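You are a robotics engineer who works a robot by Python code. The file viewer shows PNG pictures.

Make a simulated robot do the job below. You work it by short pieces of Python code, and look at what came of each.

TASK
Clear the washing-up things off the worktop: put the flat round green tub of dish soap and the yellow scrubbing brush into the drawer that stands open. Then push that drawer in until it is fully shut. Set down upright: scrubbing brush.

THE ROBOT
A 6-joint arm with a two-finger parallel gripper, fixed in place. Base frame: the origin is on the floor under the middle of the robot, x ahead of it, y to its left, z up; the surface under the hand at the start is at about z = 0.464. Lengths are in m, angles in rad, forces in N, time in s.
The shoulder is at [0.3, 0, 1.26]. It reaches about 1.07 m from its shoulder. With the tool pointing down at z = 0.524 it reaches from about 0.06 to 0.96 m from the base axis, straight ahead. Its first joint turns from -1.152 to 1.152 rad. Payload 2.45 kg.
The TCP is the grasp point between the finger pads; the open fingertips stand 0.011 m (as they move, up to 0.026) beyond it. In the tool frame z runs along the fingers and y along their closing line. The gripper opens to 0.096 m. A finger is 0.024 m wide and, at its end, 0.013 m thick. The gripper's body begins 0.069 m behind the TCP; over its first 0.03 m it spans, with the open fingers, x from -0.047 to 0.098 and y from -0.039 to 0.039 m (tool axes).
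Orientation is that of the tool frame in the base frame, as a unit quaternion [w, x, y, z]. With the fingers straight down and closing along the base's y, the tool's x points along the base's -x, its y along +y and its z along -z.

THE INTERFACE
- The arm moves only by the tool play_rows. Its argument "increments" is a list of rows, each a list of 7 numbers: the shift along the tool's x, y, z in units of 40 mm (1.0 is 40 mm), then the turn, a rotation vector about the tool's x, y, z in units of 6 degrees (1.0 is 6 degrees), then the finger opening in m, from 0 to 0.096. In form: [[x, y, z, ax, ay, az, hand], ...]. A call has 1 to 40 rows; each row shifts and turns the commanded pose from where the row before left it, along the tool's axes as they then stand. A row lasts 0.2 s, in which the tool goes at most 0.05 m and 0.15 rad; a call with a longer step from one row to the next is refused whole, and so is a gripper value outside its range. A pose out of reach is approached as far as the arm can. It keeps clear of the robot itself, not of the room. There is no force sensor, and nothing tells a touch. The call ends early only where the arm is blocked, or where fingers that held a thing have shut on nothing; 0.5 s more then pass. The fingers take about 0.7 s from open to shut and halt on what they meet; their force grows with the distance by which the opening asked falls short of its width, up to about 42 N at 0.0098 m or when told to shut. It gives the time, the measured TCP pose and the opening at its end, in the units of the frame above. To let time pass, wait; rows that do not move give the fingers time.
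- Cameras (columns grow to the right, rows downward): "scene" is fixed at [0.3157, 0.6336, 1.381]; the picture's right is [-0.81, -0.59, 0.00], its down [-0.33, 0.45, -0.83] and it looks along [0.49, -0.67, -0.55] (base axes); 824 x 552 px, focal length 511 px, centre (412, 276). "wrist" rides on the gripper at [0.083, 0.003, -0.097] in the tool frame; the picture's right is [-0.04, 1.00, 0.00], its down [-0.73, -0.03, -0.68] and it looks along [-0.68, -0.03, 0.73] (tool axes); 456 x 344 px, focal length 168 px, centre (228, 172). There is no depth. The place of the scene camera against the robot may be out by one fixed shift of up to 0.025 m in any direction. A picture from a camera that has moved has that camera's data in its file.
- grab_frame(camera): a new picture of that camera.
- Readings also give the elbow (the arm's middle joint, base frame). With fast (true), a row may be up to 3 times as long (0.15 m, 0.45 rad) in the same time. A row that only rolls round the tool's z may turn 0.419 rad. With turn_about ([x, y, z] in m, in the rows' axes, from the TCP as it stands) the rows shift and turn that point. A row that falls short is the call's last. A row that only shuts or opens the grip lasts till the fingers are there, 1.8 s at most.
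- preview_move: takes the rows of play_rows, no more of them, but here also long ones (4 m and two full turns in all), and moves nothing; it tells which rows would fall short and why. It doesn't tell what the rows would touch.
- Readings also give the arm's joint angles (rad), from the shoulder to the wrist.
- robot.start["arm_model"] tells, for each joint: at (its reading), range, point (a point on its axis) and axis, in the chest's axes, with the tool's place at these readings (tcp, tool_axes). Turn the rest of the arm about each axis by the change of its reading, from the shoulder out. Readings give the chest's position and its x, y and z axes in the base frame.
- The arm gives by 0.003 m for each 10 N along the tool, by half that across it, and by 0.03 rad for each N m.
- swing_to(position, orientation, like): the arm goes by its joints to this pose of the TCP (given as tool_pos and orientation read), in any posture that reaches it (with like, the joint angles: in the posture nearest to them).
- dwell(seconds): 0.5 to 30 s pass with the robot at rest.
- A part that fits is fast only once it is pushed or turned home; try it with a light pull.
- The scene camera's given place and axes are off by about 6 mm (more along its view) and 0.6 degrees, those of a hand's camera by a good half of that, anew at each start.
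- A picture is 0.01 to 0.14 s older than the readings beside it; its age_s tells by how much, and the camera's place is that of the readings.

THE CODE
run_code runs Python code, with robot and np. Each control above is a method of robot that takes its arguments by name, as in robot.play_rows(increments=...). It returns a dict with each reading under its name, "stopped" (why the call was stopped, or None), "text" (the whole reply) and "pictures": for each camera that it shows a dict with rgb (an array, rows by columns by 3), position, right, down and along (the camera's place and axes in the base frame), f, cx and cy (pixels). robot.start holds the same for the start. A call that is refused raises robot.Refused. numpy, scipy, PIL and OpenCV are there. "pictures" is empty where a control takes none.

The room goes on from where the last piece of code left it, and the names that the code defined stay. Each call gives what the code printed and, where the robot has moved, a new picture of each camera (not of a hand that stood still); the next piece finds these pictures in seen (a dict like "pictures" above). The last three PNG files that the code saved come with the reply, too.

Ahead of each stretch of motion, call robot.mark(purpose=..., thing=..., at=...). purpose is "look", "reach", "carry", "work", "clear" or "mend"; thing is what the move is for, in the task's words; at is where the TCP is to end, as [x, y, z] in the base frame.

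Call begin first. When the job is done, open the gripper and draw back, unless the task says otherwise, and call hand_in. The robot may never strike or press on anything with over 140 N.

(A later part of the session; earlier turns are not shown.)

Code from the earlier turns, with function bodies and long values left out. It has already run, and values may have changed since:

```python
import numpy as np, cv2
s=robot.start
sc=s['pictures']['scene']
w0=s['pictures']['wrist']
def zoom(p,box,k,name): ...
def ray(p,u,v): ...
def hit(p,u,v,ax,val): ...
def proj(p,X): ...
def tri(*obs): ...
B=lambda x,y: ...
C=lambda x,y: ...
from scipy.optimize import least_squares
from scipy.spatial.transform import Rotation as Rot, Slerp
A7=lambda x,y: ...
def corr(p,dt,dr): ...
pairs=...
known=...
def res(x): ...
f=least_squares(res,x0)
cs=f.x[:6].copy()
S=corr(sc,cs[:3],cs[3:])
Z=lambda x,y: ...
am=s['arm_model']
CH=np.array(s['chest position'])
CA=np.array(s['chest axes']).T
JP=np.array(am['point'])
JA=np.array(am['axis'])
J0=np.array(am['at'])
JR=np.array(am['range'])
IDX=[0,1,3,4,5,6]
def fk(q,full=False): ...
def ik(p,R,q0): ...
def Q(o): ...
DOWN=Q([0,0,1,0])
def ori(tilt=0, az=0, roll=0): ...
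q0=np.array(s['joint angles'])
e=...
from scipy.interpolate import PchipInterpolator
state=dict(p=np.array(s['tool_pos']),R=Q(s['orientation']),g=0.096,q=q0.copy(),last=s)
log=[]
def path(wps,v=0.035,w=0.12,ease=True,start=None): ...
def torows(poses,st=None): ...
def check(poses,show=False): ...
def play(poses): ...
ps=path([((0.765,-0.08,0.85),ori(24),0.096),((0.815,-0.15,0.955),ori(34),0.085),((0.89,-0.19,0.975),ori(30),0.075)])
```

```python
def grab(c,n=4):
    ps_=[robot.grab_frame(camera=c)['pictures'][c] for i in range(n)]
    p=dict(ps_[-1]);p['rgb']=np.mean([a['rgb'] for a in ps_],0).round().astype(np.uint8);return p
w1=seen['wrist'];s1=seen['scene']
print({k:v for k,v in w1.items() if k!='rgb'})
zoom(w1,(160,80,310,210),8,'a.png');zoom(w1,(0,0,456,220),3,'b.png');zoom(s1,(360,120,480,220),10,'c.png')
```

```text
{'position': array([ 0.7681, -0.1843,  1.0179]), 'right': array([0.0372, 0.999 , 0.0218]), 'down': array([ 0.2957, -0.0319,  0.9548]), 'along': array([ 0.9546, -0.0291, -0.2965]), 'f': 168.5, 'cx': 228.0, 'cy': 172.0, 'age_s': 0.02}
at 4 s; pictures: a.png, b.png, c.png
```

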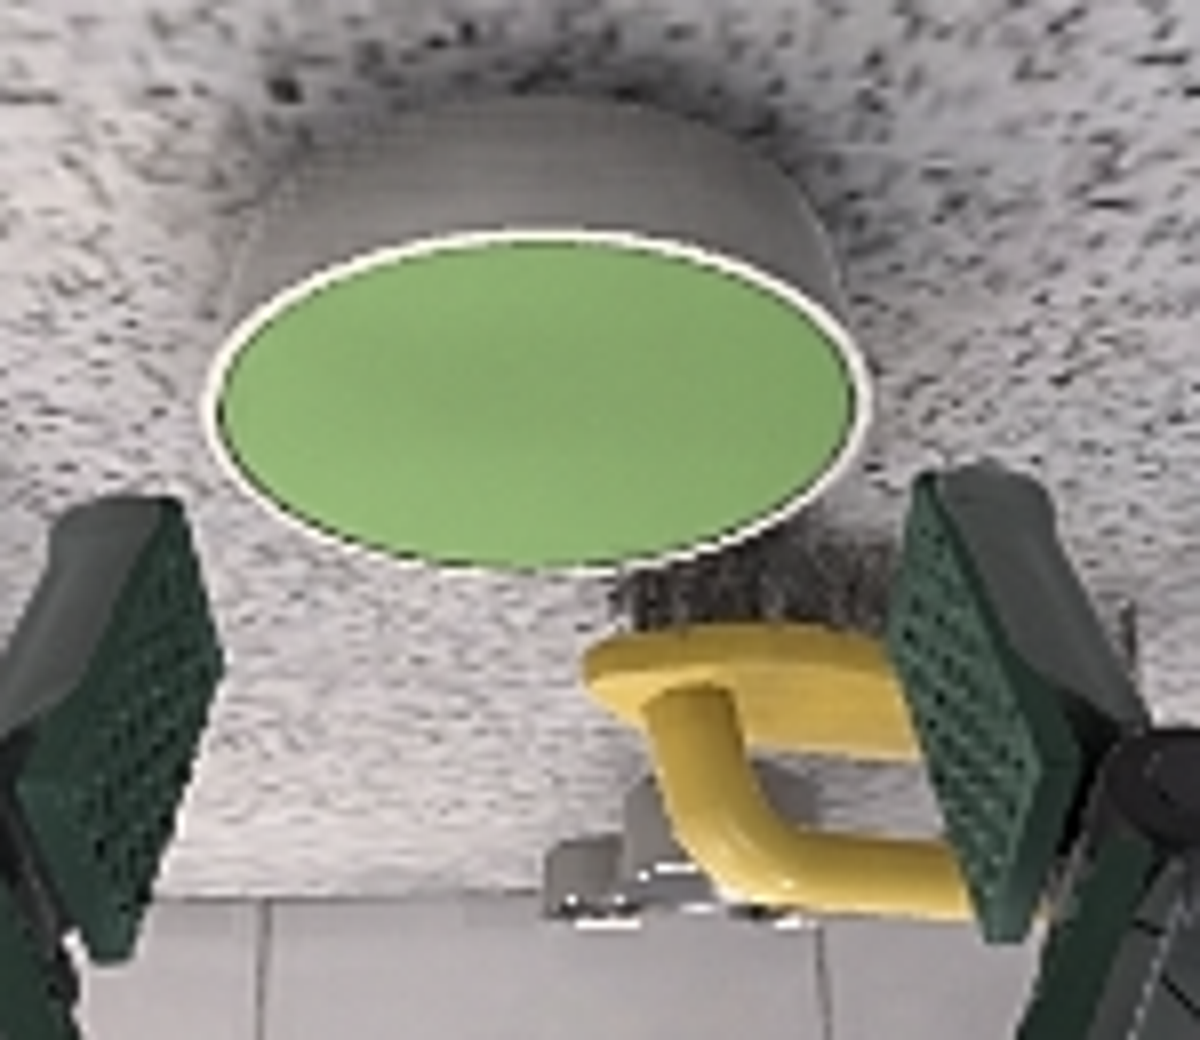

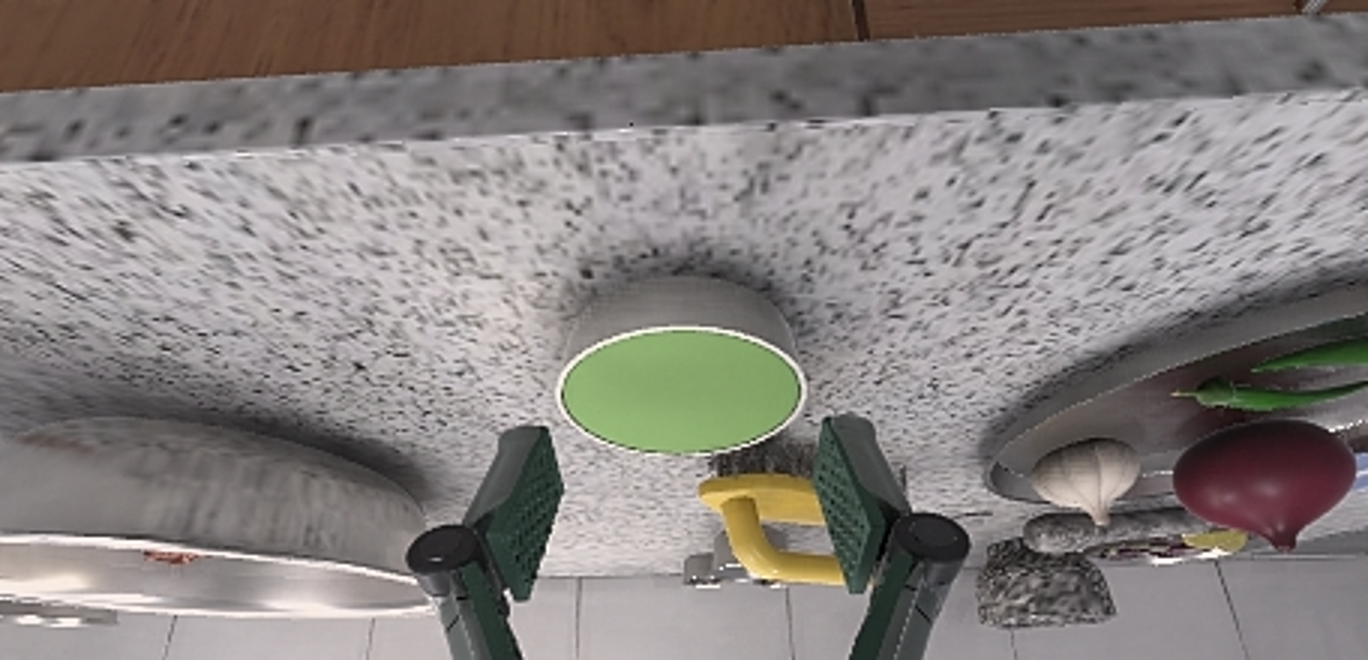

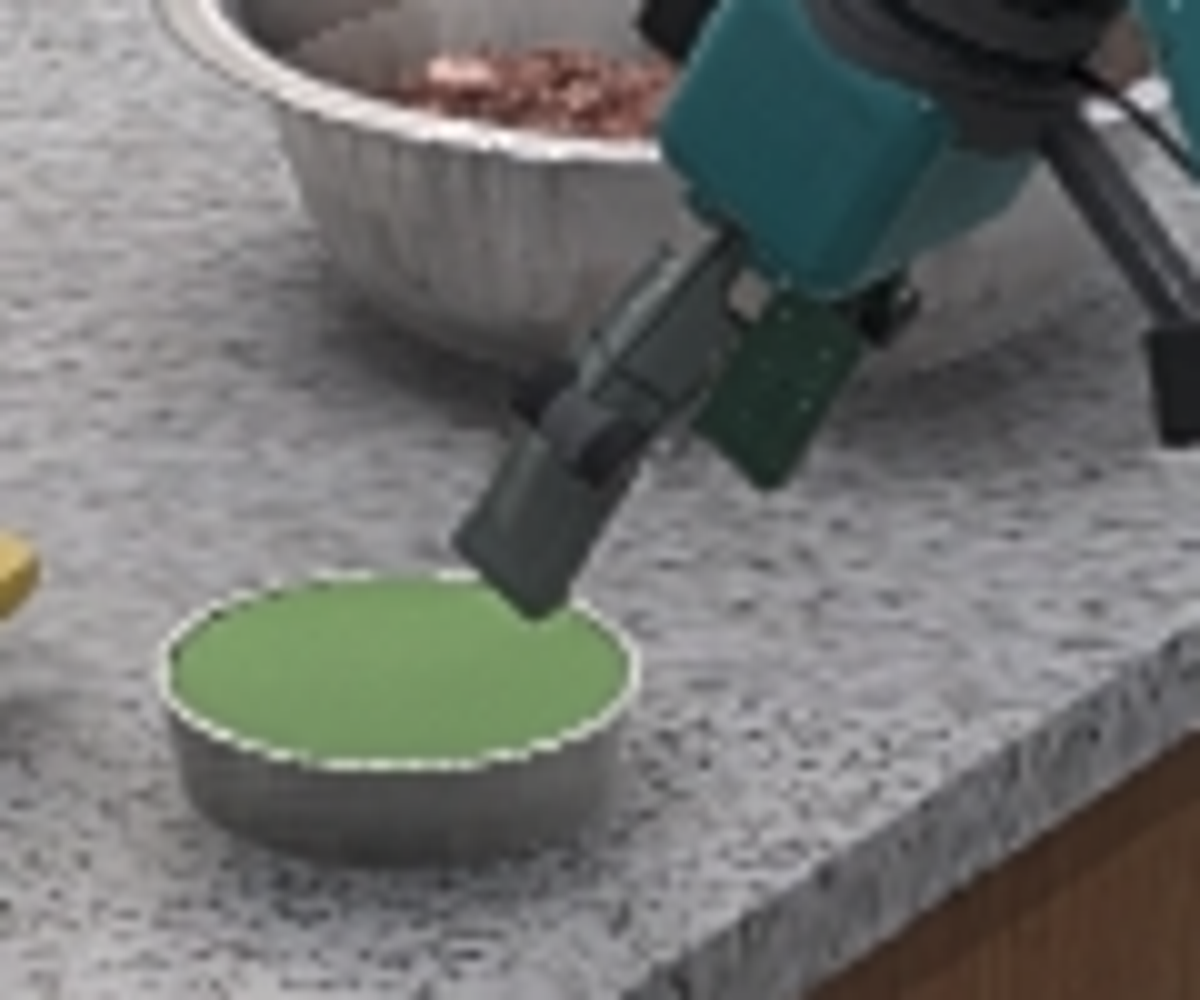

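```python
def wc(p,m):
    M=np.array([p['right'],p['down'],p['along']]).T
    return corr(p,M@m[:3],M@m[3:])
def circ_res(cam,c,R,pts):
    a=np.linspace(0,2*np.pi,721);uv=proj(cam,np.c_[c[0]+R*np.cos(a),c[1]+R*np.sin(a),np.full_like(a,c[2])]);out=[]
    for q in pts:
        i=min(np.argmin(((uv-q)**2).sum(1)),719);t=uv[i+1]-uv[i];t/=np.linalg.norm(t);d=q-uv[i];out.append(t[0]*d[1]-t[1]*d[0])
    return np.array(out)
def line_res(cam,X,D,pts):
    n=np.cross(np.array(X)-cam['position'],D);n/=np.linalg.norm(n)
    return np.array([ray(cam,*q)[1]@n*cam['f'] for q in pts])
A8=lambda x,y:np.array((160+x/8,80+y/8));C10=lambda x,y:np.array((360+x/10,120+y/10))
rimw=[A8(*q) for q in [(200,410),(874,400),(540,228),(540,578),(300,282),(780,277),(300,531),(780,521)]]
rims=[Z(*q) for q in [(741,398),(1079,398),(910,329),(910,470),(800,451),(1020,451),(800,345),(1020,345)]]
botw=[A8(*q) for q in [(560,93),(400,118),(700,120),(310,172),(780,182)]]
bots=[C10(*q) for q in [(400,868),(260,845),(540,845)]]
T1=(np.array(log[0]['tool_pos']),Q(log[0]['orientation']))
names=dict(cs=np.array(cs),wm=np.zeros(6),P=f.x[12:30],zf=[0.464],tub=[0.965,-0.197,0.907,0.055],rb=[0.05],edge=[0.865,0.877,0.847],tip=[0.018],xc=[0.905],xw=[1.5])
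def pack(d): return np.concatenate([np.atleast_1d(d[k]) for k in d])
def unpack(x,d):
    o={};i=0
    for k in d: n=len(d[k]);o[k]=x[i:i+n];i+=n
    return o
def base_res(v):
    S=corr(sc,v['cs'][:3],v['cs'][3:]);W=wc(w0,v['wm']);W1=wc(w1,v['wm'])
    r=[v['cs'][:3]/0.015,v['cs'][3:]/0.007,v['wm'][:3]/0.002,v['wm'][3:]/0.004]
    P=v['P'].reshape(6,3);zf=v['zf'][0]
    for X,(a,b) in zip(P,pairs): r+=[(proj(S,X)-a)/0.8,(proj(W,X)-b)/0.8]
    for X,a in known: r.append((proj(S,X)-a)/1.0)
    for i in (0,2,4): r.append([(P[i,2]-P[i+1,2])/0.001])
    r.append((P[2:,0]-v['xc'][0])/0.002)
    r.append([(zf-0.464)/0.003])
    a=hit(W,*C(515,10),2,zf);b=hit(W,*C(618,570),2,zf)
    for q in (B(675,372),B(1188,640)):
        c=hit(S,*q,2,zf); r.append([(c[1]-(a[1]+(b[1]-a[1])*(c[0]-a[0])/(b[0]-a[0])))/0.003])
    t=v['tub'];e=v['edge']
    r+=[circ_res(W1,t,t[3],rimw)/0.5,circ_res(S,t,t[3],np.array(rims))/0.5,circ_res(W1,[t[0],t[1],e[1]],v['rb'][0],botw)/0.8,circ_res(S,[t[0],t[1],e[1]],v['rb'][0],bots)/0.8]
    Y=[0,1,0]
    r+=[line_res(W1,[e[0],0,e[1]],Y,[C(30,163),C(680,126),C(1340,91)])/0.7,line_res(W1,[e[0],0,e[2]],Y,[C(30,92),C(680,52),C(1290,16)])/0.7]
    r+=[line_res(S,[e[0],0,e[1]],Y,[(0,330+822/5),(240,337),(560+748/6,20+174/6),C10(1000,745)])/0.7,line_res(S,[e[0],0,e[2]],Y,[(0,330+938/5),(260,342),C10(1000,862),(560+746/6,20+208/6)])/0.7]
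    r+=[line_res(W1,[v['xw'][0],0,e[1]],Y,[A8(270,898),A8(500,893)])/1.0,line_res(S,[v['xw'][0],0,e[1]],Y,[(560+75/6,20+98/6)])/1.5]
    r.append(line_res(W1,P[2]-[0,0.002,0],[0,0,1],[C(860,20)])/0.8)
    tp=v['tip'][0];r.append([(tp-0.018)/0.003])
    for X,q in [((-0.012,-0.0377,tp),C10(690,425)),((0.012,-0.0377,tp),C10(762,495)),((-0.012,0.0487,tp),C10(450,545)),((0.012,0.0487,tp),C10(530,625))]:
        r.append((proj(S,T1[0]+T1[1].apply(X))-q)/1.0)
    return r,S
extra=[]
def solve():
    global names,S,wm
    def F(x):
        v=unpack(x,names);r,S_=base_res(v)
        for e in extra: r+=e(v,S_)
        return np.concatenate([np.ravel(a) for a in r])
    g=least_squares(F,pack(names),x_scale=0.01);sd=unpack(np.sqrt(np.diag(np.linalg.inv(g.jac.T@g.jac))),names);names=unpack(g.x,names)
    print('cost',g.cost,len(g.fun),'max',np.abs(g.fun).max(),np.argmax(np.abs(g.fun)))
    for k in names:
        if k!='P': print(k,names[k],'+-',sd[k])
    S=corr(sc,names['cs'][:3],names['cs'][3:]);wm=names['wm']
solve();print(names['P'].reshape(6,3))
W1=wc(w1,wm)
print('brush tip',tri((S,*Z(655,322)),(W1,*A8(595,665))),'post',tri((S,*Z(578,322)),(W1,*A8(692,700))))
zt=names['edge'][1]
print('plate',hit(S,339,228,2,zt+0.02),hit(W1,*C(986,478),2,zt+0.02),hit(S,322,255,2,zt+0.02))
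print('bowl',[ (hit(S,430,135,2,zt+h),hit(W1,*C(410,575),2,zt+h)) for h in (0.08,0.1)])
```

```text
cost 13.387701184432737 105 max 1.464645620914834 52
cs [ 0.0034  0.0217 -0.0045 -0.0012  0.0058 -0.0034] +- [0.0042 0.004  0.0033 0.0033 0.0038 0.0035]
wm [-0.0004  0.     -0.0028  0.0013 -0.0003 -0.0001] +- [0.0016 0.0012 0.0015 0.0033 0.0027 0.0023]
zf [0.4628] +- [0.0026]
tub [ 0.9615 -0.1905  0.9075  0.0537] +- [0.0016 0.0017 0.0015 0.0004]
rb [0.0447] +- [0.0015]
edge [0.8641 0.878  0.8478] +- [0.0018 0.0019 0.0022]
tip [0.0193] +- [0.0017]
xc [0.9027] +- [0.0019]
xw [1.5011] +- [0.0181]
[[ 0.8617  0.0361  0.6354]
 [ 0.8615  0.2388  0.636 ]
 [ 0.9019 -0.1121  0.5667]
 [ 0.9038  0.3869  0.5671]
 [ 0.9025  0.0561  0.634 ]
 [ 0.9028  0.2177  0.6337]]
brush tip (array([ 1.0601, -0.1816,  0.9105]), [array([-0.0002,  0.0001, -0.0005]), array([ 0.0002, -0.0001,  0.0005])]) post (array([ 1.0732, -0.1584,  0.9152]), [array([-0.0001,  0.0001, -0.0004]), array([ 0.0001, -0.0001,  0.0004])])
plate [0.9513 0.0212 0.898 ] [1.0885 0.0083 0.898 ] [0.9067 0.1143 0.898 ]
bowl [(array([ 1.0221, -0.3968,  0.958 ]), array([ 1.0624, -0.3608,  0.958 ])), (array([ 0.9885, -0.3465,  0.978 ]), array([ 0.9645, -0.3028,  0.978 ]))]
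at 4 s; pictures: none, as the robot has not moved
```

```python
ps=path([((0.97,-0.1905,0.972),ori(23),0.07),((1.02,-0.1905,0.95),ori(17),0.066)])
if check(ps):
    robot.mark(purpose='reach',thing='green tub of dish soap',at=[1.025,-0.1905,0.909])
    r=play(ps);w2=grab('wrist');s2=grab('scene');zoom(w2,(100,0,400,260),4,'a.png');zoom(s2,(280,100,440,220),8,'b.png')
```

```text
6 rows; joint margin 0.035 max dq 0.147 every row is in reach
t 5.6 pos [ 1.0169 -0.1907  0.9508] err [-0.0031 -0.0002  0.0008] rot err [ 0.0003 -0.0004 -0.002 ] gap 0.0652 stopped None [0.284, 0.759, 0.0, 1.445, 0.087, -1.915, -0.243]
at 6 s; pictures: scene, wrist, a.png, b.png
```

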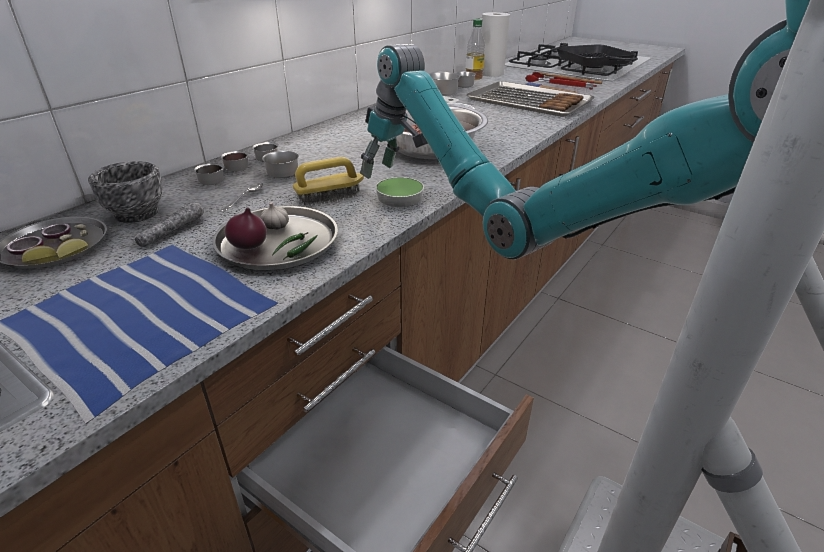

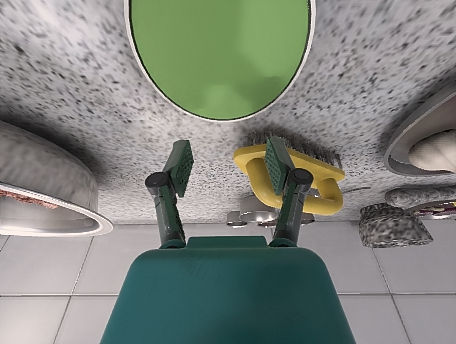

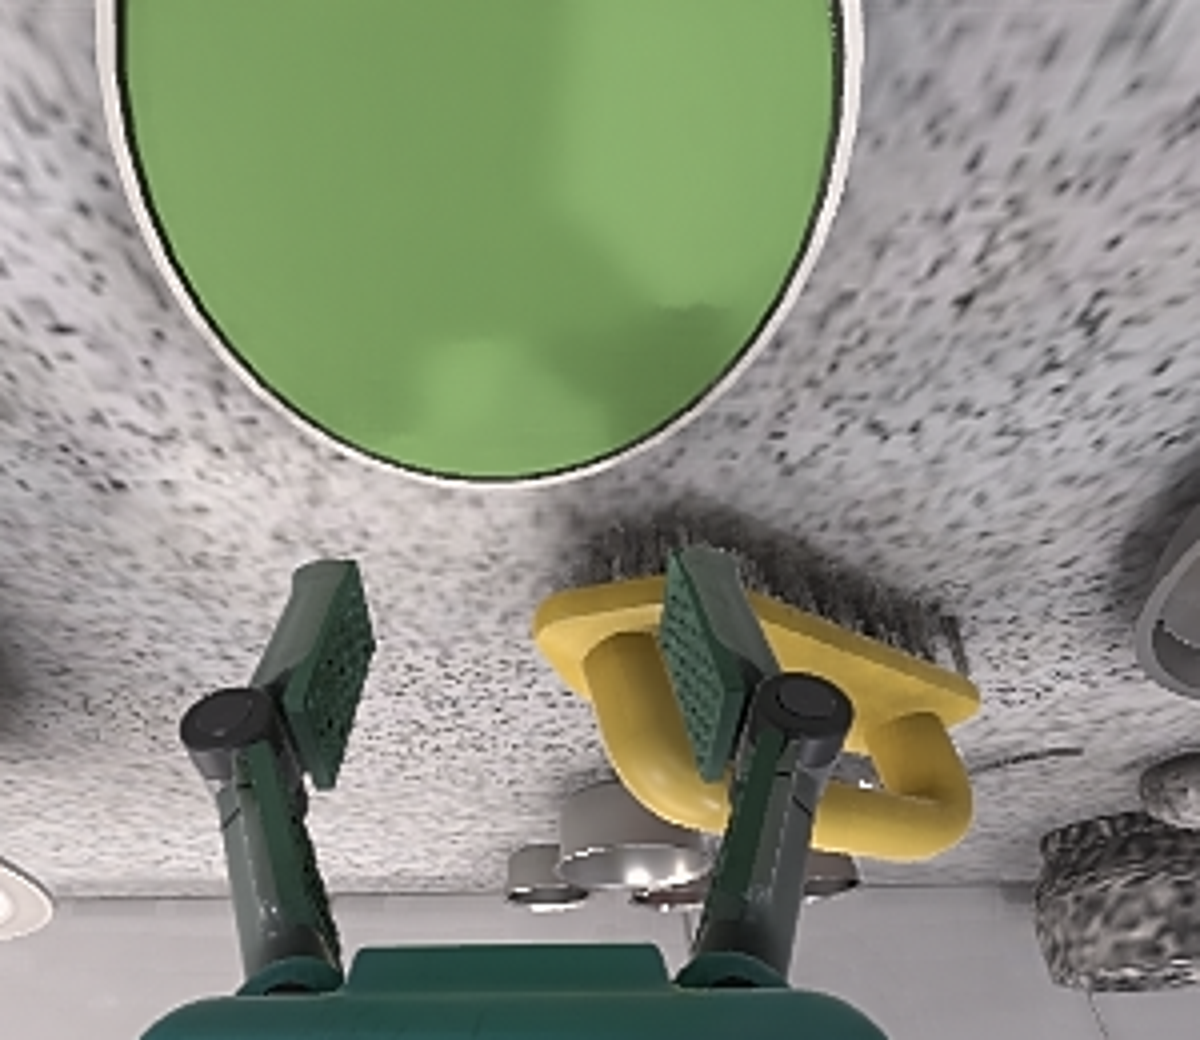

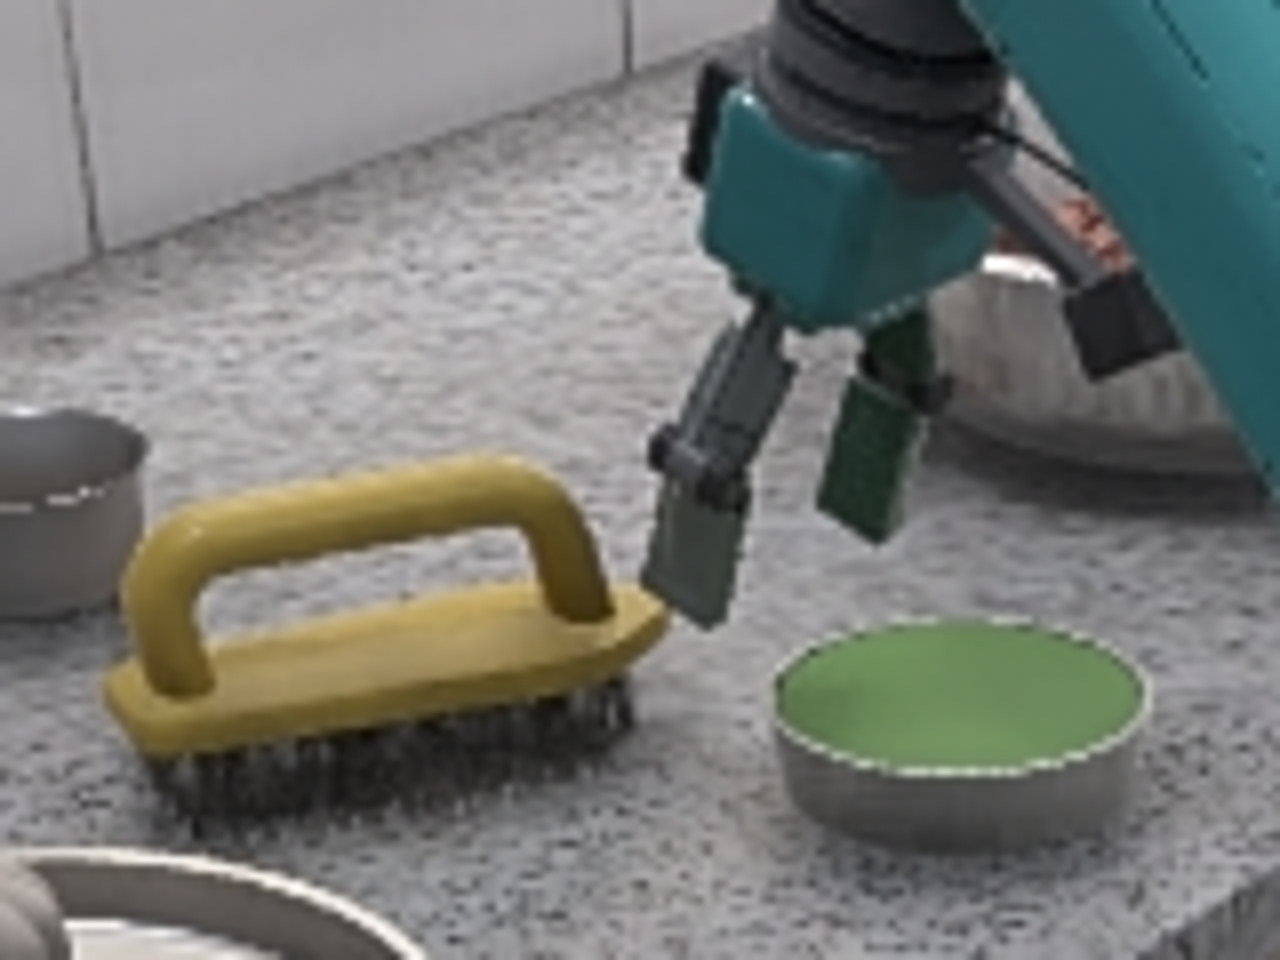

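```python
A4=lambda x,y:np.array((100+x/4,y/4));B8=lambda x,y:np.array((280+x/8,100+y/8))
rim2=[A4(*q) for q in [(96,10),(864,20),(495,490),(132,200),(836,200),(255,400),(722,400)]]
T2=(np.array(log[1]['tool_pos']),Q(log[1]['orientation']))
def ex2(v,S_):
    t=v['tub'];r=[circ_res(wc(w2,v['wm']),t,t[3],rim2)/1.2];tp=v['tip'][0]+0.002
    for X,q in [((-0.012,-0.0326,tp),B8(816,506)),((0.012,-0.0326,tp),B8(878,548)),((-0.012,0.0436,tp),B8(641,586)),((0.012,0.0436,tp),B8(706,632))]:
        r.append((proj(S_,T2[0]+T2[1].apply(X))-q)/1.0)
    return r
extra.append(ex2);solve()
W1=wc(w1,wm);W2=wc(w2,wm)
print('tip',tri((S,*Z(655,322)),(W1,*A8(595,665)),(W2,*A4(540,620))))
print('post1',tri((S,*B8(580,608)),(W1,*A8(692,700)),(W2,*A4(630,655))))
print('post2',tri((S,*B8(183,686)),(W2,*A4(903,733))))
print('heel corner',tri((S,*B8(140,730)),(W2,*A4(978,705))))
print('near side',[hit(W2,*A4(*q),2,0.902) for q in [(560,592),(620,580),(665,575),(760,592),(860,635),(965,680)]])
for z in (0.945,0.95,0.955):
    print(z,'handle axis',hit(S,*B8(230,533),2,z),hit(S,*B8(480,490),2,z),hit(W2,*A4(830,822),2,z),hit(W2,*A4(900,828),2,z),hit(W1,*A8(830,872),2,z),hit(W1,*A8(940,882),2,z))
print('bowl rim',[tri((S,376,120),(W2,113,228))], [hit(W2,*q,2,0.965) for q in [(113,228),(60,200),(5,190),(60,236)]])
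```

```text
cost 22.0202841657495 120 max 1.9491918378073352 8
cs [ 0.0055  0.0217 -0.0079 -0.0033  0.0057 -0.0056] +- [0.004  0.0039 0.003  0.0032 0.0036 0.0034]
wm [-0.0004 -0.0001 -0.0039  0.0033 -0.0042  0.0001] +- [0.0015 0.0011 0.0014 0.0029 0.0024 0.0023]
zf [0.463] +- [0.0026]
tub [ 0.9611 -0.1918  0.9066  0.0536] +- [0.0012 0.0015 0.0011 0.0003]
rb [0.0453] +- [0.0014]
edge [0.863  0.8776 0.8475] +- [0.0018 0.0018 0.0022]
tip [0.0195] +- [0.0015]
xc [0.9019] +- [0.0018]
xw [1.4979] +- [0.0176]
tip (array([ 1.0597, -0.1836,  0.9094]), [array([-0.0003,  0.    , -0.0005]), array([ 0.0001, -0.001 ,  0.0002]), array([0.0002, 0.001 , 0.0003])])
post1 (array([ 1.0716, -0.1592,  0.9145]), [array([-0.0004, -0.    , -0.0005]), array([-0.    ,  0.0004,  0.    ]), array([ 0.0004, -0.0003,  0.0005])])
post2 (array([ 1.1267, -0.0561,  0.9137]), [array([ 0.0003, -0.    ,  0.0006]), array([-0.0003,  0.    , -0.0006])])
heel corner (array([ 1.1188, -0.0328,  0.9094]), [array([-0.0005,  0.    , -0.0009]), array([ 0.0005, -0.    ,  0.0009])])
near side [array([ 1.0562, -0.1788,  0.902 ]), array([ 1.0519, -0.1625,  0.902 ]), array([ 1.0504, -0.1505,  0.902 ]), array([ 1.0593, -0.1226,  0.902 ]), array([ 1.0824, -0.0857,  0.902 ]), array([ 1.1121, -0.0382,  0.902 ])]
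0.945 handle axis [ 1.1359 -0.0881  0.945 ] [ 1.1025 -0.1536  0.945 ] [ 1.1313 -0.0878  0.945 ] [ 1.1395 -0.0608  0.945 ] [ 1.1331 -0.1194  0.945 ] [ 1.1522 -0.0848  0.945 ]
0.95 handle axis [ 1.1264 -0.0794  0.95  ] [ 1.0934 -0.1442  0.95  ] [ 1.1165 -0.0943  0.95  ] [ 1.1241 -0.0691  0.95  ] [ 1.1082 -0.1238  0.95  ] [ 1.126  -0.0915  0.95  ]
0.955 handle axis [ 1.1169 -0.0707  0.955 ] [ 1.0843 -0.1347  0.955 ] [ 1.1016 -0.1009  0.955 ] [ 1.1087 -0.0775  0.955 ] [ 1.0832 -0.1282  0.955 ] [ 1.0998 -0.0983  0.955 ]
bowl rim [(array([ 1.1995, -0.4007,  0.958 ]), [array([ 0.0005,  0.0019, -0.0037]), array([-0.0005, -0.0019,  0.0037])])] [array([ 1.1525, -0.3645,  0.965 ]), array([ 1.0415, -0.3411,  0.965 ]), array([ 1.0187, -0.3637,  0.965 ]), array([ 1.205 , -0.4931,  0.965 ])]
at 6 s; pictures: none, as the robot has not moved
```

```python
ps=path([((1.0245,-0.1918,0.935),ori(17),0.066),((1.0245,-0.1918,0.909),ori(17),0.066)],v=0.015)
if check(ps):
    r=play(ps)
    dx=r['tool_pos'][0]-state['p'][0]
    ps=path([((0.937,-0.1918,0.909),ori(17),0.066)],v=0.008)
    if not r['stopped'] and check(ps):
        robot.mark(purpose='work',thing='green tub of dish soap',at=[0.937,-0.1918,0.909])
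        r=play(ps);w3=grab('wrist');s3=grab('scene');zoom(w3,(60,0,400,260),4,'a.png');zoom(s3,(360,130,520,250),8,'b.png')
```

```text
5 rows; joint margin 0.115 max dq 0.026 every row is in reach
t 6.9 pos [ 1.0219 -0.192   0.9111] err [-0.0026 -0.0002  0.0021] rot err [ 0.0003 -0.0004 -0.002 ] gap 0.0652 stopped None [0.284, 0.723, 0.0, 1.4, 0.086, -1.833, -0.25]
13 rows; joint margin 0.039 max dq 0.031 every row is in reach
t 10.1 pos [ 0.936  -0.1924  0.9102] err [-0.001  -0.0006  0.0012] rot err [ 0.0003 -0.0004 -0.002 ] gap 0.0652 stopped None [0.326, 0.557, 0.0, 1.709, 0.103, -1.979, -0.271]
at 10 s; pictures: scene, wrist, a.png, b.png
```

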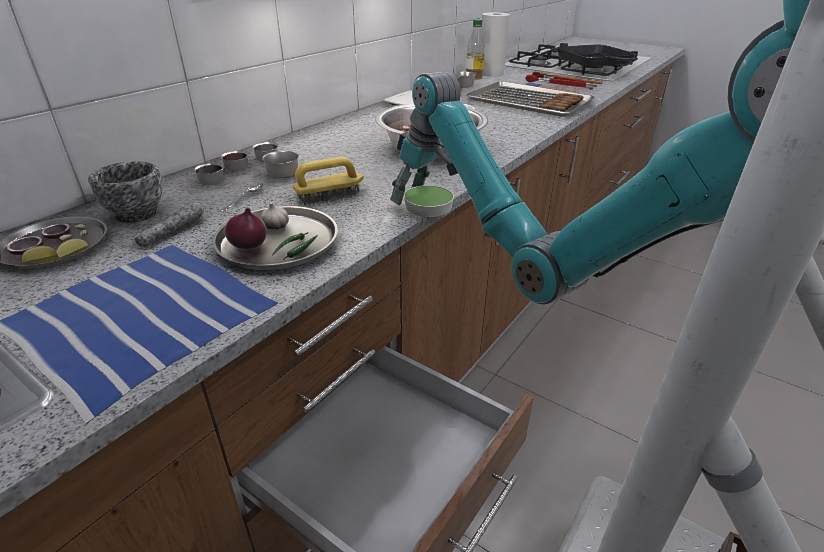

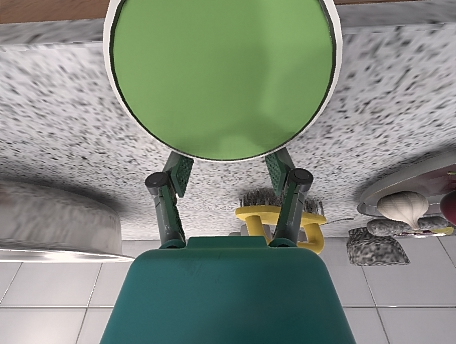

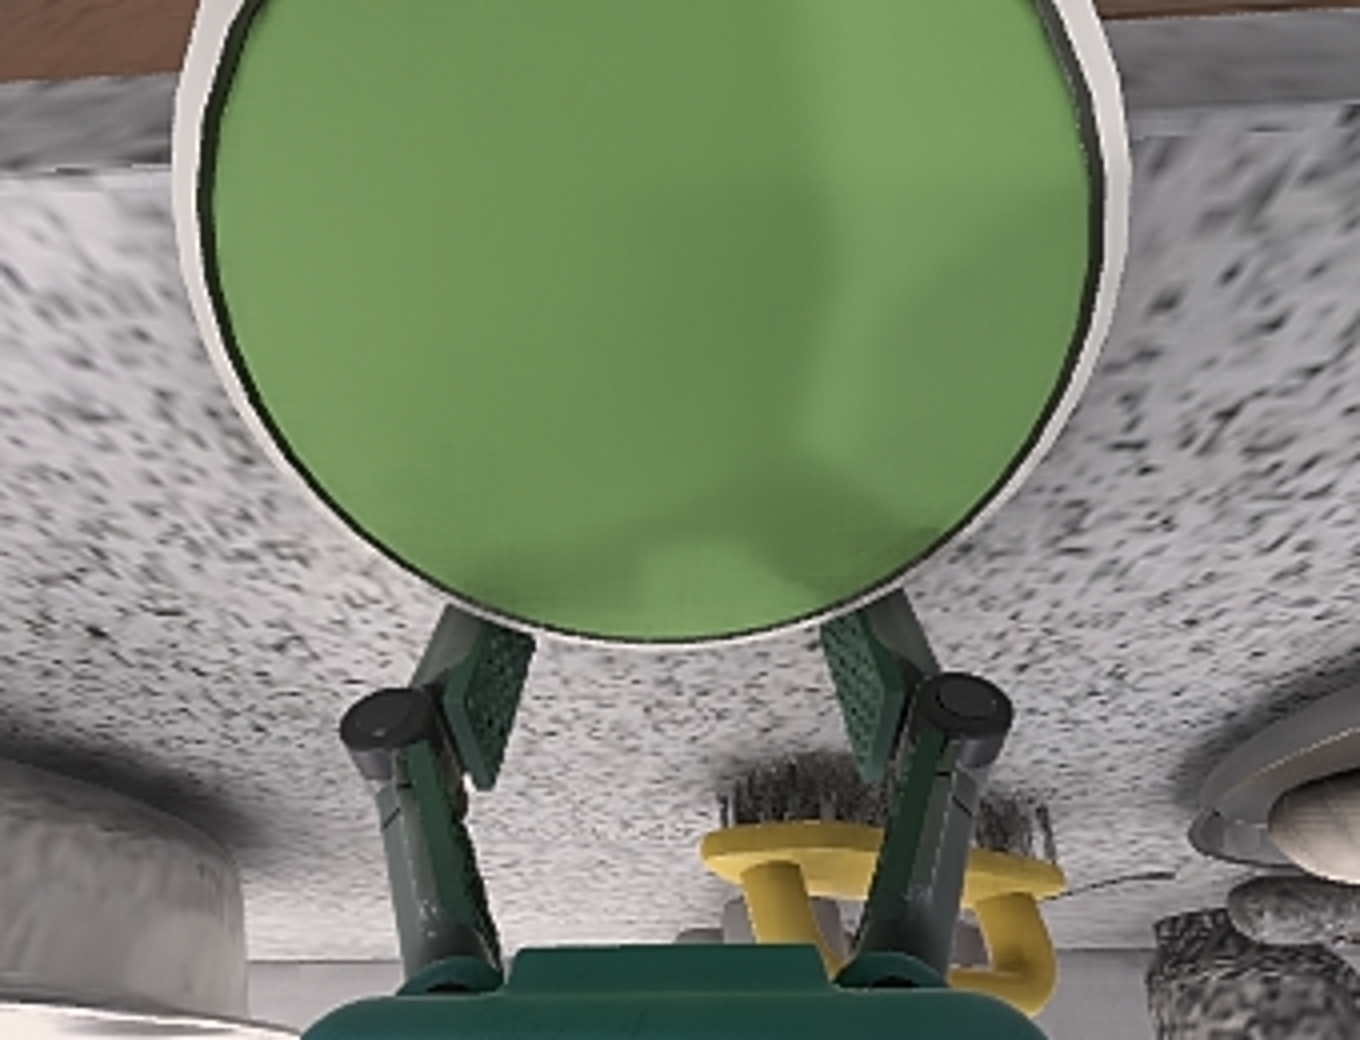

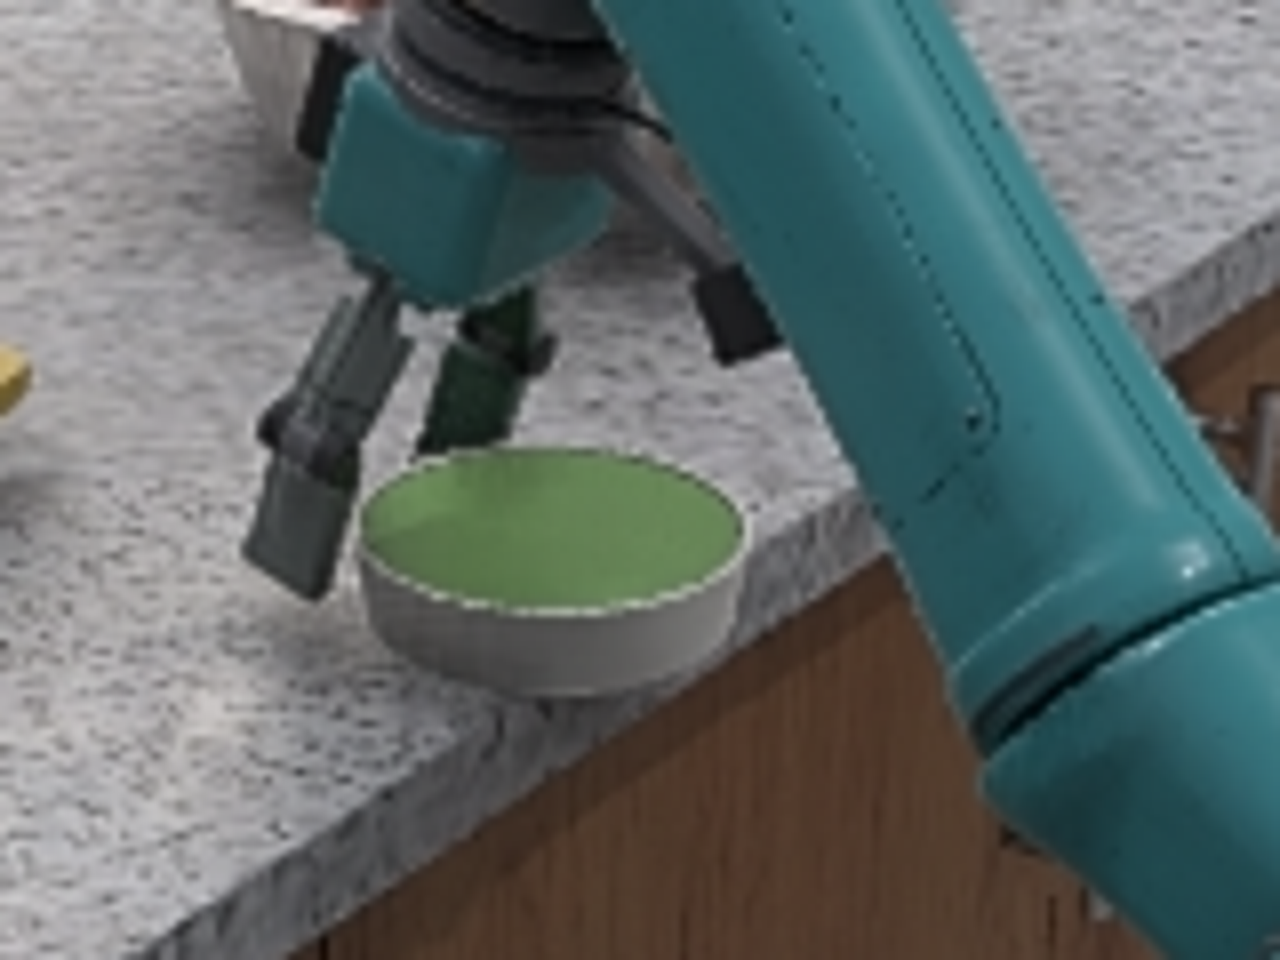

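```python
D4=lambda x,y:np.array((60+x/4,y/4));E8=lambda x,y:np.array((360+x/8,130+y/8))
rim3=[D4(*q) for q in [(171,150),(1130,170),(660,648),(198,5),(1093,5),(233,400),(1075,400),(370,560),(952,560)]]
rims3=[E8(*q) for q in [(354,525),(752,528),(552,446),(552,615)]]
bots3=[E8(*q) for q in [(560,697),(440,675),(680,672)]]
names['tub2']=np.array([0.88,-0.192])
def ex3(v,S_):
    t=[*v['tub2'],v['tub'][2]];R=v['tub'][3];W=wc(w3,v['wm']);e=v['edge']
    return [circ_res(W,t,R,rim3)/2,circ_res(S_,t,R,rims3)/0.6,circ_res(S_,[t[0],t[1],e[1]],v['rb'][0],bots3)/0.6,
      line_res(W,[e[0],0,e[1]],[0,1,0],[D4(80,178),D4(1250,116)])/1.5,line_res(W,[e[0],0,e[2]],[0,1,0],[D4(80,78),D4(1250,12)])/1.0]
extra.append(ex3);solve()
W3=wc(w3,wm)
print('edge by wrist',hit(W3,*D4(80,172),2,names['edge'][1]-0.002),hit(W3,*D4(80,195),2,names['edge'][1]))
```

```text
cost 26.137492238450967 140 max 2.3667564636643474 8
cs [ 0.0043  0.0215 -0.0065 -0.0025  0.0056 -0.005 ] +- [0.0039 0.0039 0.0029 0.0031 0.0035 0.0033]
wm [ 0.0003  0.0006 -0.0047  0.0045 -0.0041 -0.0004] +- [0.0014 0.001  0.0013 0.0028 0.0023 0.0022]
zf [0.4633] +- [0.0026]
tub [ 0.9606 -0.1911  0.9072  0.0537] +- [0.0011 0.0014 0.0011 0.0003]
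rb [0.047] +- [0.0012]
edge [0.8607 0.8801 0.8501] +- [0.0013 0.0014 0.0017]
tip [0.0189] +- [0.0015]
xc [0.9013] +- [0.0018]
xw [1.4866] +- [0.0166]
tub2 [ 0.8811 -0.1911] +- [0.001  0.0014]
edge by wrist [ 0.8606 -0.2652  0.8781] [ 0.8623 -0.2657  0.8801]
at 10 s; pictures: none, as the robot has not moved
```

```python
def tipz(g): return float(np.interp(g,[0,0.03,0.05,0.065,0.075,0.096],[0.0255,0.0258,0.024,0.021,0.0188,0.011]))
def boxpts(lo,hi,n=4): return np.array(np.meshgrid(*[np.linspace(a,b,n) for a,b in zip(lo,hi)])).reshape(3,-1).T
def hand(g):
    t=tipz(g);P=[]
    for sg in(1,-1):
        P+=[boxpts((-0.012,sg*g/2,t-0.045),(0.012,sg*(g/2+0.013),t)),boxpts((-0.016,sg*(g/2+0.003),t-0.06),(0.016,sg*(g/2+0.019),t-0.044),3)]
    P+=[boxpts((-0.047,-0.04,-0.13),(0.03,0.04,-0.069),5),boxpts((0.065,-0.015,-0.125),(0.11,0.02,-0.08),3),boxpts((-0.04,-0.045,-0.265),(0.04,0.045,-0.13),5)]
    return np.vstack(P)
def dbox(P,lo,hi):
    d=np.maximum(np.array(lo)-P,P-np.array(hi));return np.linalg.norm(np.maximum(d,0),axis=1)+np.minimum(d.max(1),0)
def dcyl(P,c,R,z0,z1):
    d=np.c_[np.hypot(P[:,0]-c[0],P[:,1]-c[1])-R,np.maximum(z0-P[:,2],P[:,2]-z1)];return np.linalg.norm(np.maximum(d,0),axis=1)+np.minimum(d.max(1),0)
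obst={'top':lambda P:dbox(P,(0.861,-3,0.85),(1.5,3,0.88)),'cab':lambda P:dbox(P,(0.902,-3,0.566),(1.5,3,0.85)),
 'h1':lambda P:dbox(P,(0.855,0.035,0.77),(0.91,0.24,0.785)),'h2':lambda P:dbox(P,(0.855,0.035,0.628),(0.91,0.24,0.642)),
 'tub':lambda P:dcyl(P,(0.881,-0.191),0.054,0.88,0.908),'bowl':lambda P:dcyl(P,(1.07,-0.49),0.16,0.88,0.97),'plate':lambda P:dcyl(P,(1.02,0.1),0.135,0.88,0.905),'onion':lambda P:dcyl(P,(1.05,0.11),0.09,0.88,0.97),
 'floor':lambda P:dbox(P,(0.56,-0.08,0.44),(1.1,0.355,0.464)),'front':lambda P:dbox(P,(0.548,-0.112,0.43),(0.568,0.388,0.563)),
 'sideR':lambda P:dbox(P,(0.56,-0.082,0.44),(1.1,-0.066,0.535)),'sideL':lambda P:dbox(P,(0.56,0.339,0.44),(1.1,0.355,0.535))}
def clear(poses,held=None,q=None):
    q=state['q'] if q is None else q;out={}
    for i,(a,b,g) in enumerate(poses):
        q=ik(a,b,q)[0];J=fk(q,True)[2];H=a+b.apply(hand(g))
        A=np.vstack([np.linspace(J[2],J[3],5),np.linspace(J[3],J[4],12)])
        for k,fn in obst.items():
            c=[(fn(H).min(),i,'hand'),(fn(A).min()-0.05,i,'arm')]
            if held is not None: c.append((fn(a+b.apply(held)).min(),i,'held'))
            out[k]=min([out.get(k,(9,))]+c)
    print({k:(round(float(v[0]),4),)+v[1:] for k,v in out.items() if v[0]<0.06})
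def sl(a,b,t): return a*Rot.from_rotvec((a.inv()*b).as_rotvec()*t)
SIDE=ori(90,0,90)
ps=path([((0.938,-0.191,0.948),ori(22),0.066,0.02),((0.875,-0.191,0.98),sl(ori(22),SIDE,0.33),0.066),((0.795,-0.191,0.958),sl(ori(22),SIDE,0.72),0.066),((0.782,-0.191,0.894),SIDE,0.066)])
check(ps,True);clear(ps[3:]);clear(ps[:3])
```

```text
[ 0.9374 -0.1916  0.9164] [ 0.3236  0.562   0.      1.7065  0.1055 -1.9718 -0.2679] 0.0 0.035 0.066
[ 0.9379 -0.1913  0.9308] [ 0.3259  0.5688  0.      1.7324  0.1154 -1.9786 -0.2627] 0.0 0.029 0.066
[ 0.938 -0.191  0.947] [ 0.3302  0.571   0.      1.7688  0.1311 -1.9757 -0.2562] 0.0 0.031 0.066
[ 0.935  -0.191   0.9563] [ 0.3427  0.5588  0.      1.8081  0.1662 -1.9605 -0.2284] 0.0 0.047 0.066
[ 0.926  -0.191   0.9645] [ 0.3699  0.5355  0.      1.8599  0.2382 -1.9474 -0.1537] 0.0 0.06 0.066
[ 0.913  -0.191   0.9714] [ 0.4068  0.5022  0.      1.9182  0.3313 -1.9274 -0.0496] 0.0 0.08 0.066
[ 0.8982 -0.191   0.9764] [ 0.4479  0.4604  0.      1.9769  0.4286 -1.8943  0.0636] 0.0 0.113 0.066
[ 0.8836 -0.191   0.9794] [ 0.4874  0.4134  0.      2.0304  0.5146 -1.8483  0.1656] 0.0 0.159 0.066
[ 0.8711 -0.191   0.9799] [ 0.5201  0.3654  0.      2.0746  0.5798 -1.7939  0.2408] 0.0 0.213 0.066
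[ 0.8576 -0.191   0.9789] [ 0.5522  0.3111  0.      2.1173  0.6375 -1.7311  0.3034] 0.0 0.276 0.066
[ 0.8431 -0.191   0.9767] [ 0.5851  0.25    0.      2.1585  0.6927 -1.659   0.3589] 0.0 0.348 0.066
[ 0.8285 -0.191   0.9735] [ 0.6169  0.1847  0.      2.1944  0.7451 -1.5783  0.4066] 0.0 0.371 0.066
[ 0.8151 -0.191   0.9694] [ 0.6455  0.1183  0.      2.2221  0.7945 -1.4902  0.4464] 0.0 0.343 0.066
[ 0.804  -0.191   0.9647] [ 0.6682  0.0544  0.      2.2398  0.8405 -1.3964  0.4794] 0.0 0.326 0.066
[ 0.7963 -0.191   0.9595] [ 0.682  -0.0032  0.      2.246   0.8823 -1.2986  0.5076] 0.0 0.32 0.066
[ 0.7919 -0.191   0.9527] [ 0.6863 -0.055   0.      2.2406  0.9214 -1.1948  0.5303] 0.0 0.325 0.066
[ 0.788  -0.191   0.9418] [ 0.6845 -0.1089  0.      2.224   0.9673 -1.0789  0.5393] 0.0 0.342 0.066
[ 0.7849 -0.191   0.9278] [ 0.6756 -0.1607  0.      2.1961  1.0243 -0.9538  0.5344] 0.0 0.37 0.066
[ 0.7828 -0.191   0.9115] [ 0.6585 -0.2064  0.      2.1574  1.0971 -0.8228  0.5146] 0.0 0.408 0.066
[ 0.7821 -0.191   0.8999] [ 0.642  -0.2318  0.      2.1263  1.1574 -0.7338  0.4915] 0.0 0.439 0.066
[ 0.782 -0.191  0.894] [ 0.6321 -0.2427  0.      2.1094  1.192  -0.6892  0.4762] 0.0 0.456 0.066
21 rows; joint margin 0.029 max dq 0.131 every row is in reach
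{'top': (0.0514, 0, 'hand'), 'tub': (0.016, 9, 'hand')}
{'top': (0.013, 0, 'hand'), 'cab': (0.043, 0, 'hand'), 'tub': (0.0029, 0, 'hand')}
at 10 s; pictures: scene, wrist
```

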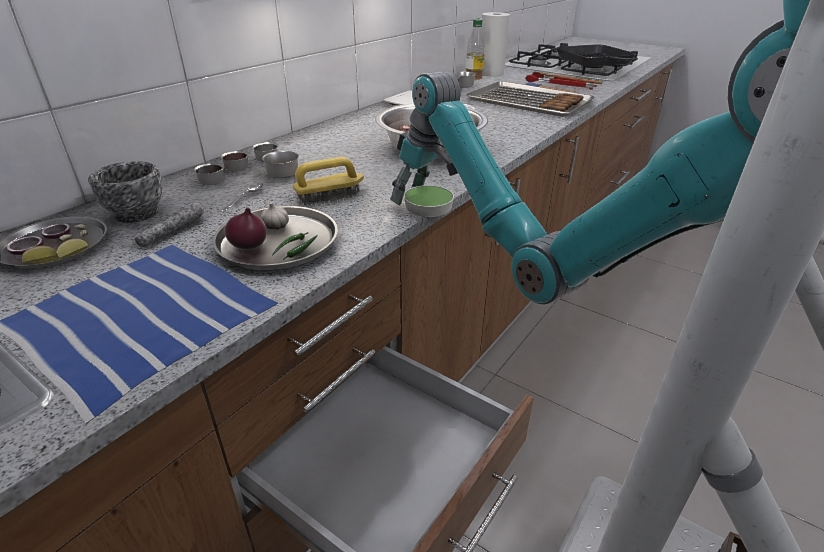

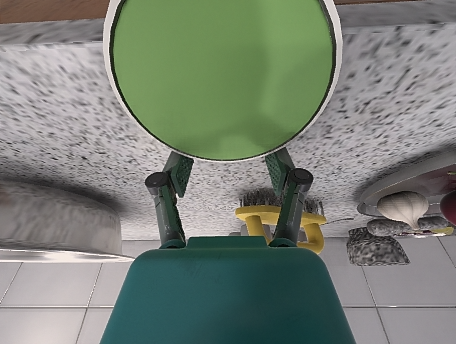

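```python
ps=path([((0.942,-0.191,0.948),ori(22),0.066,0.02),((0.875,-0.191,0.984),sl(ori(22),SIDE,0.33),0.066),((0.792,-0.191,0.96),sl(ori(22),SIDE,0.72),0.066),((0.785,-0.191,0.893),SIDE,0.066)])
clear(ps[3:])
if check(ps):
    robot.mark(purpose='reach',thing='green tub of dish soap',at=[0.832,-0.191,0.894])
    r=play(ps);w4=grab('wrist');s4=grab('scene');zoom(w4,(60,0,400,260),4,'a.png');zoom(s4,(380,150,540,270),8,'b.png')
```

```text
{'top': (0.0521, 0, 'hand'), 'tub': (0.0202, 8, 'hand')}
21 rows; joint margin 0.034 max dq 0.134 every row is in reach
t 15.4 pos [ 0.7838 -0.1911  0.8945] err [-0.0012 -0.0001  0.0015] rot err [ 0.002 -0.     0.002] gap 0.0652 stopped None [0.635, -0.237, 0.0, 2.11, 1.189, -0.696, 0.485]
at 15 s; pictures: scene, wrist, a.png, b.png
```

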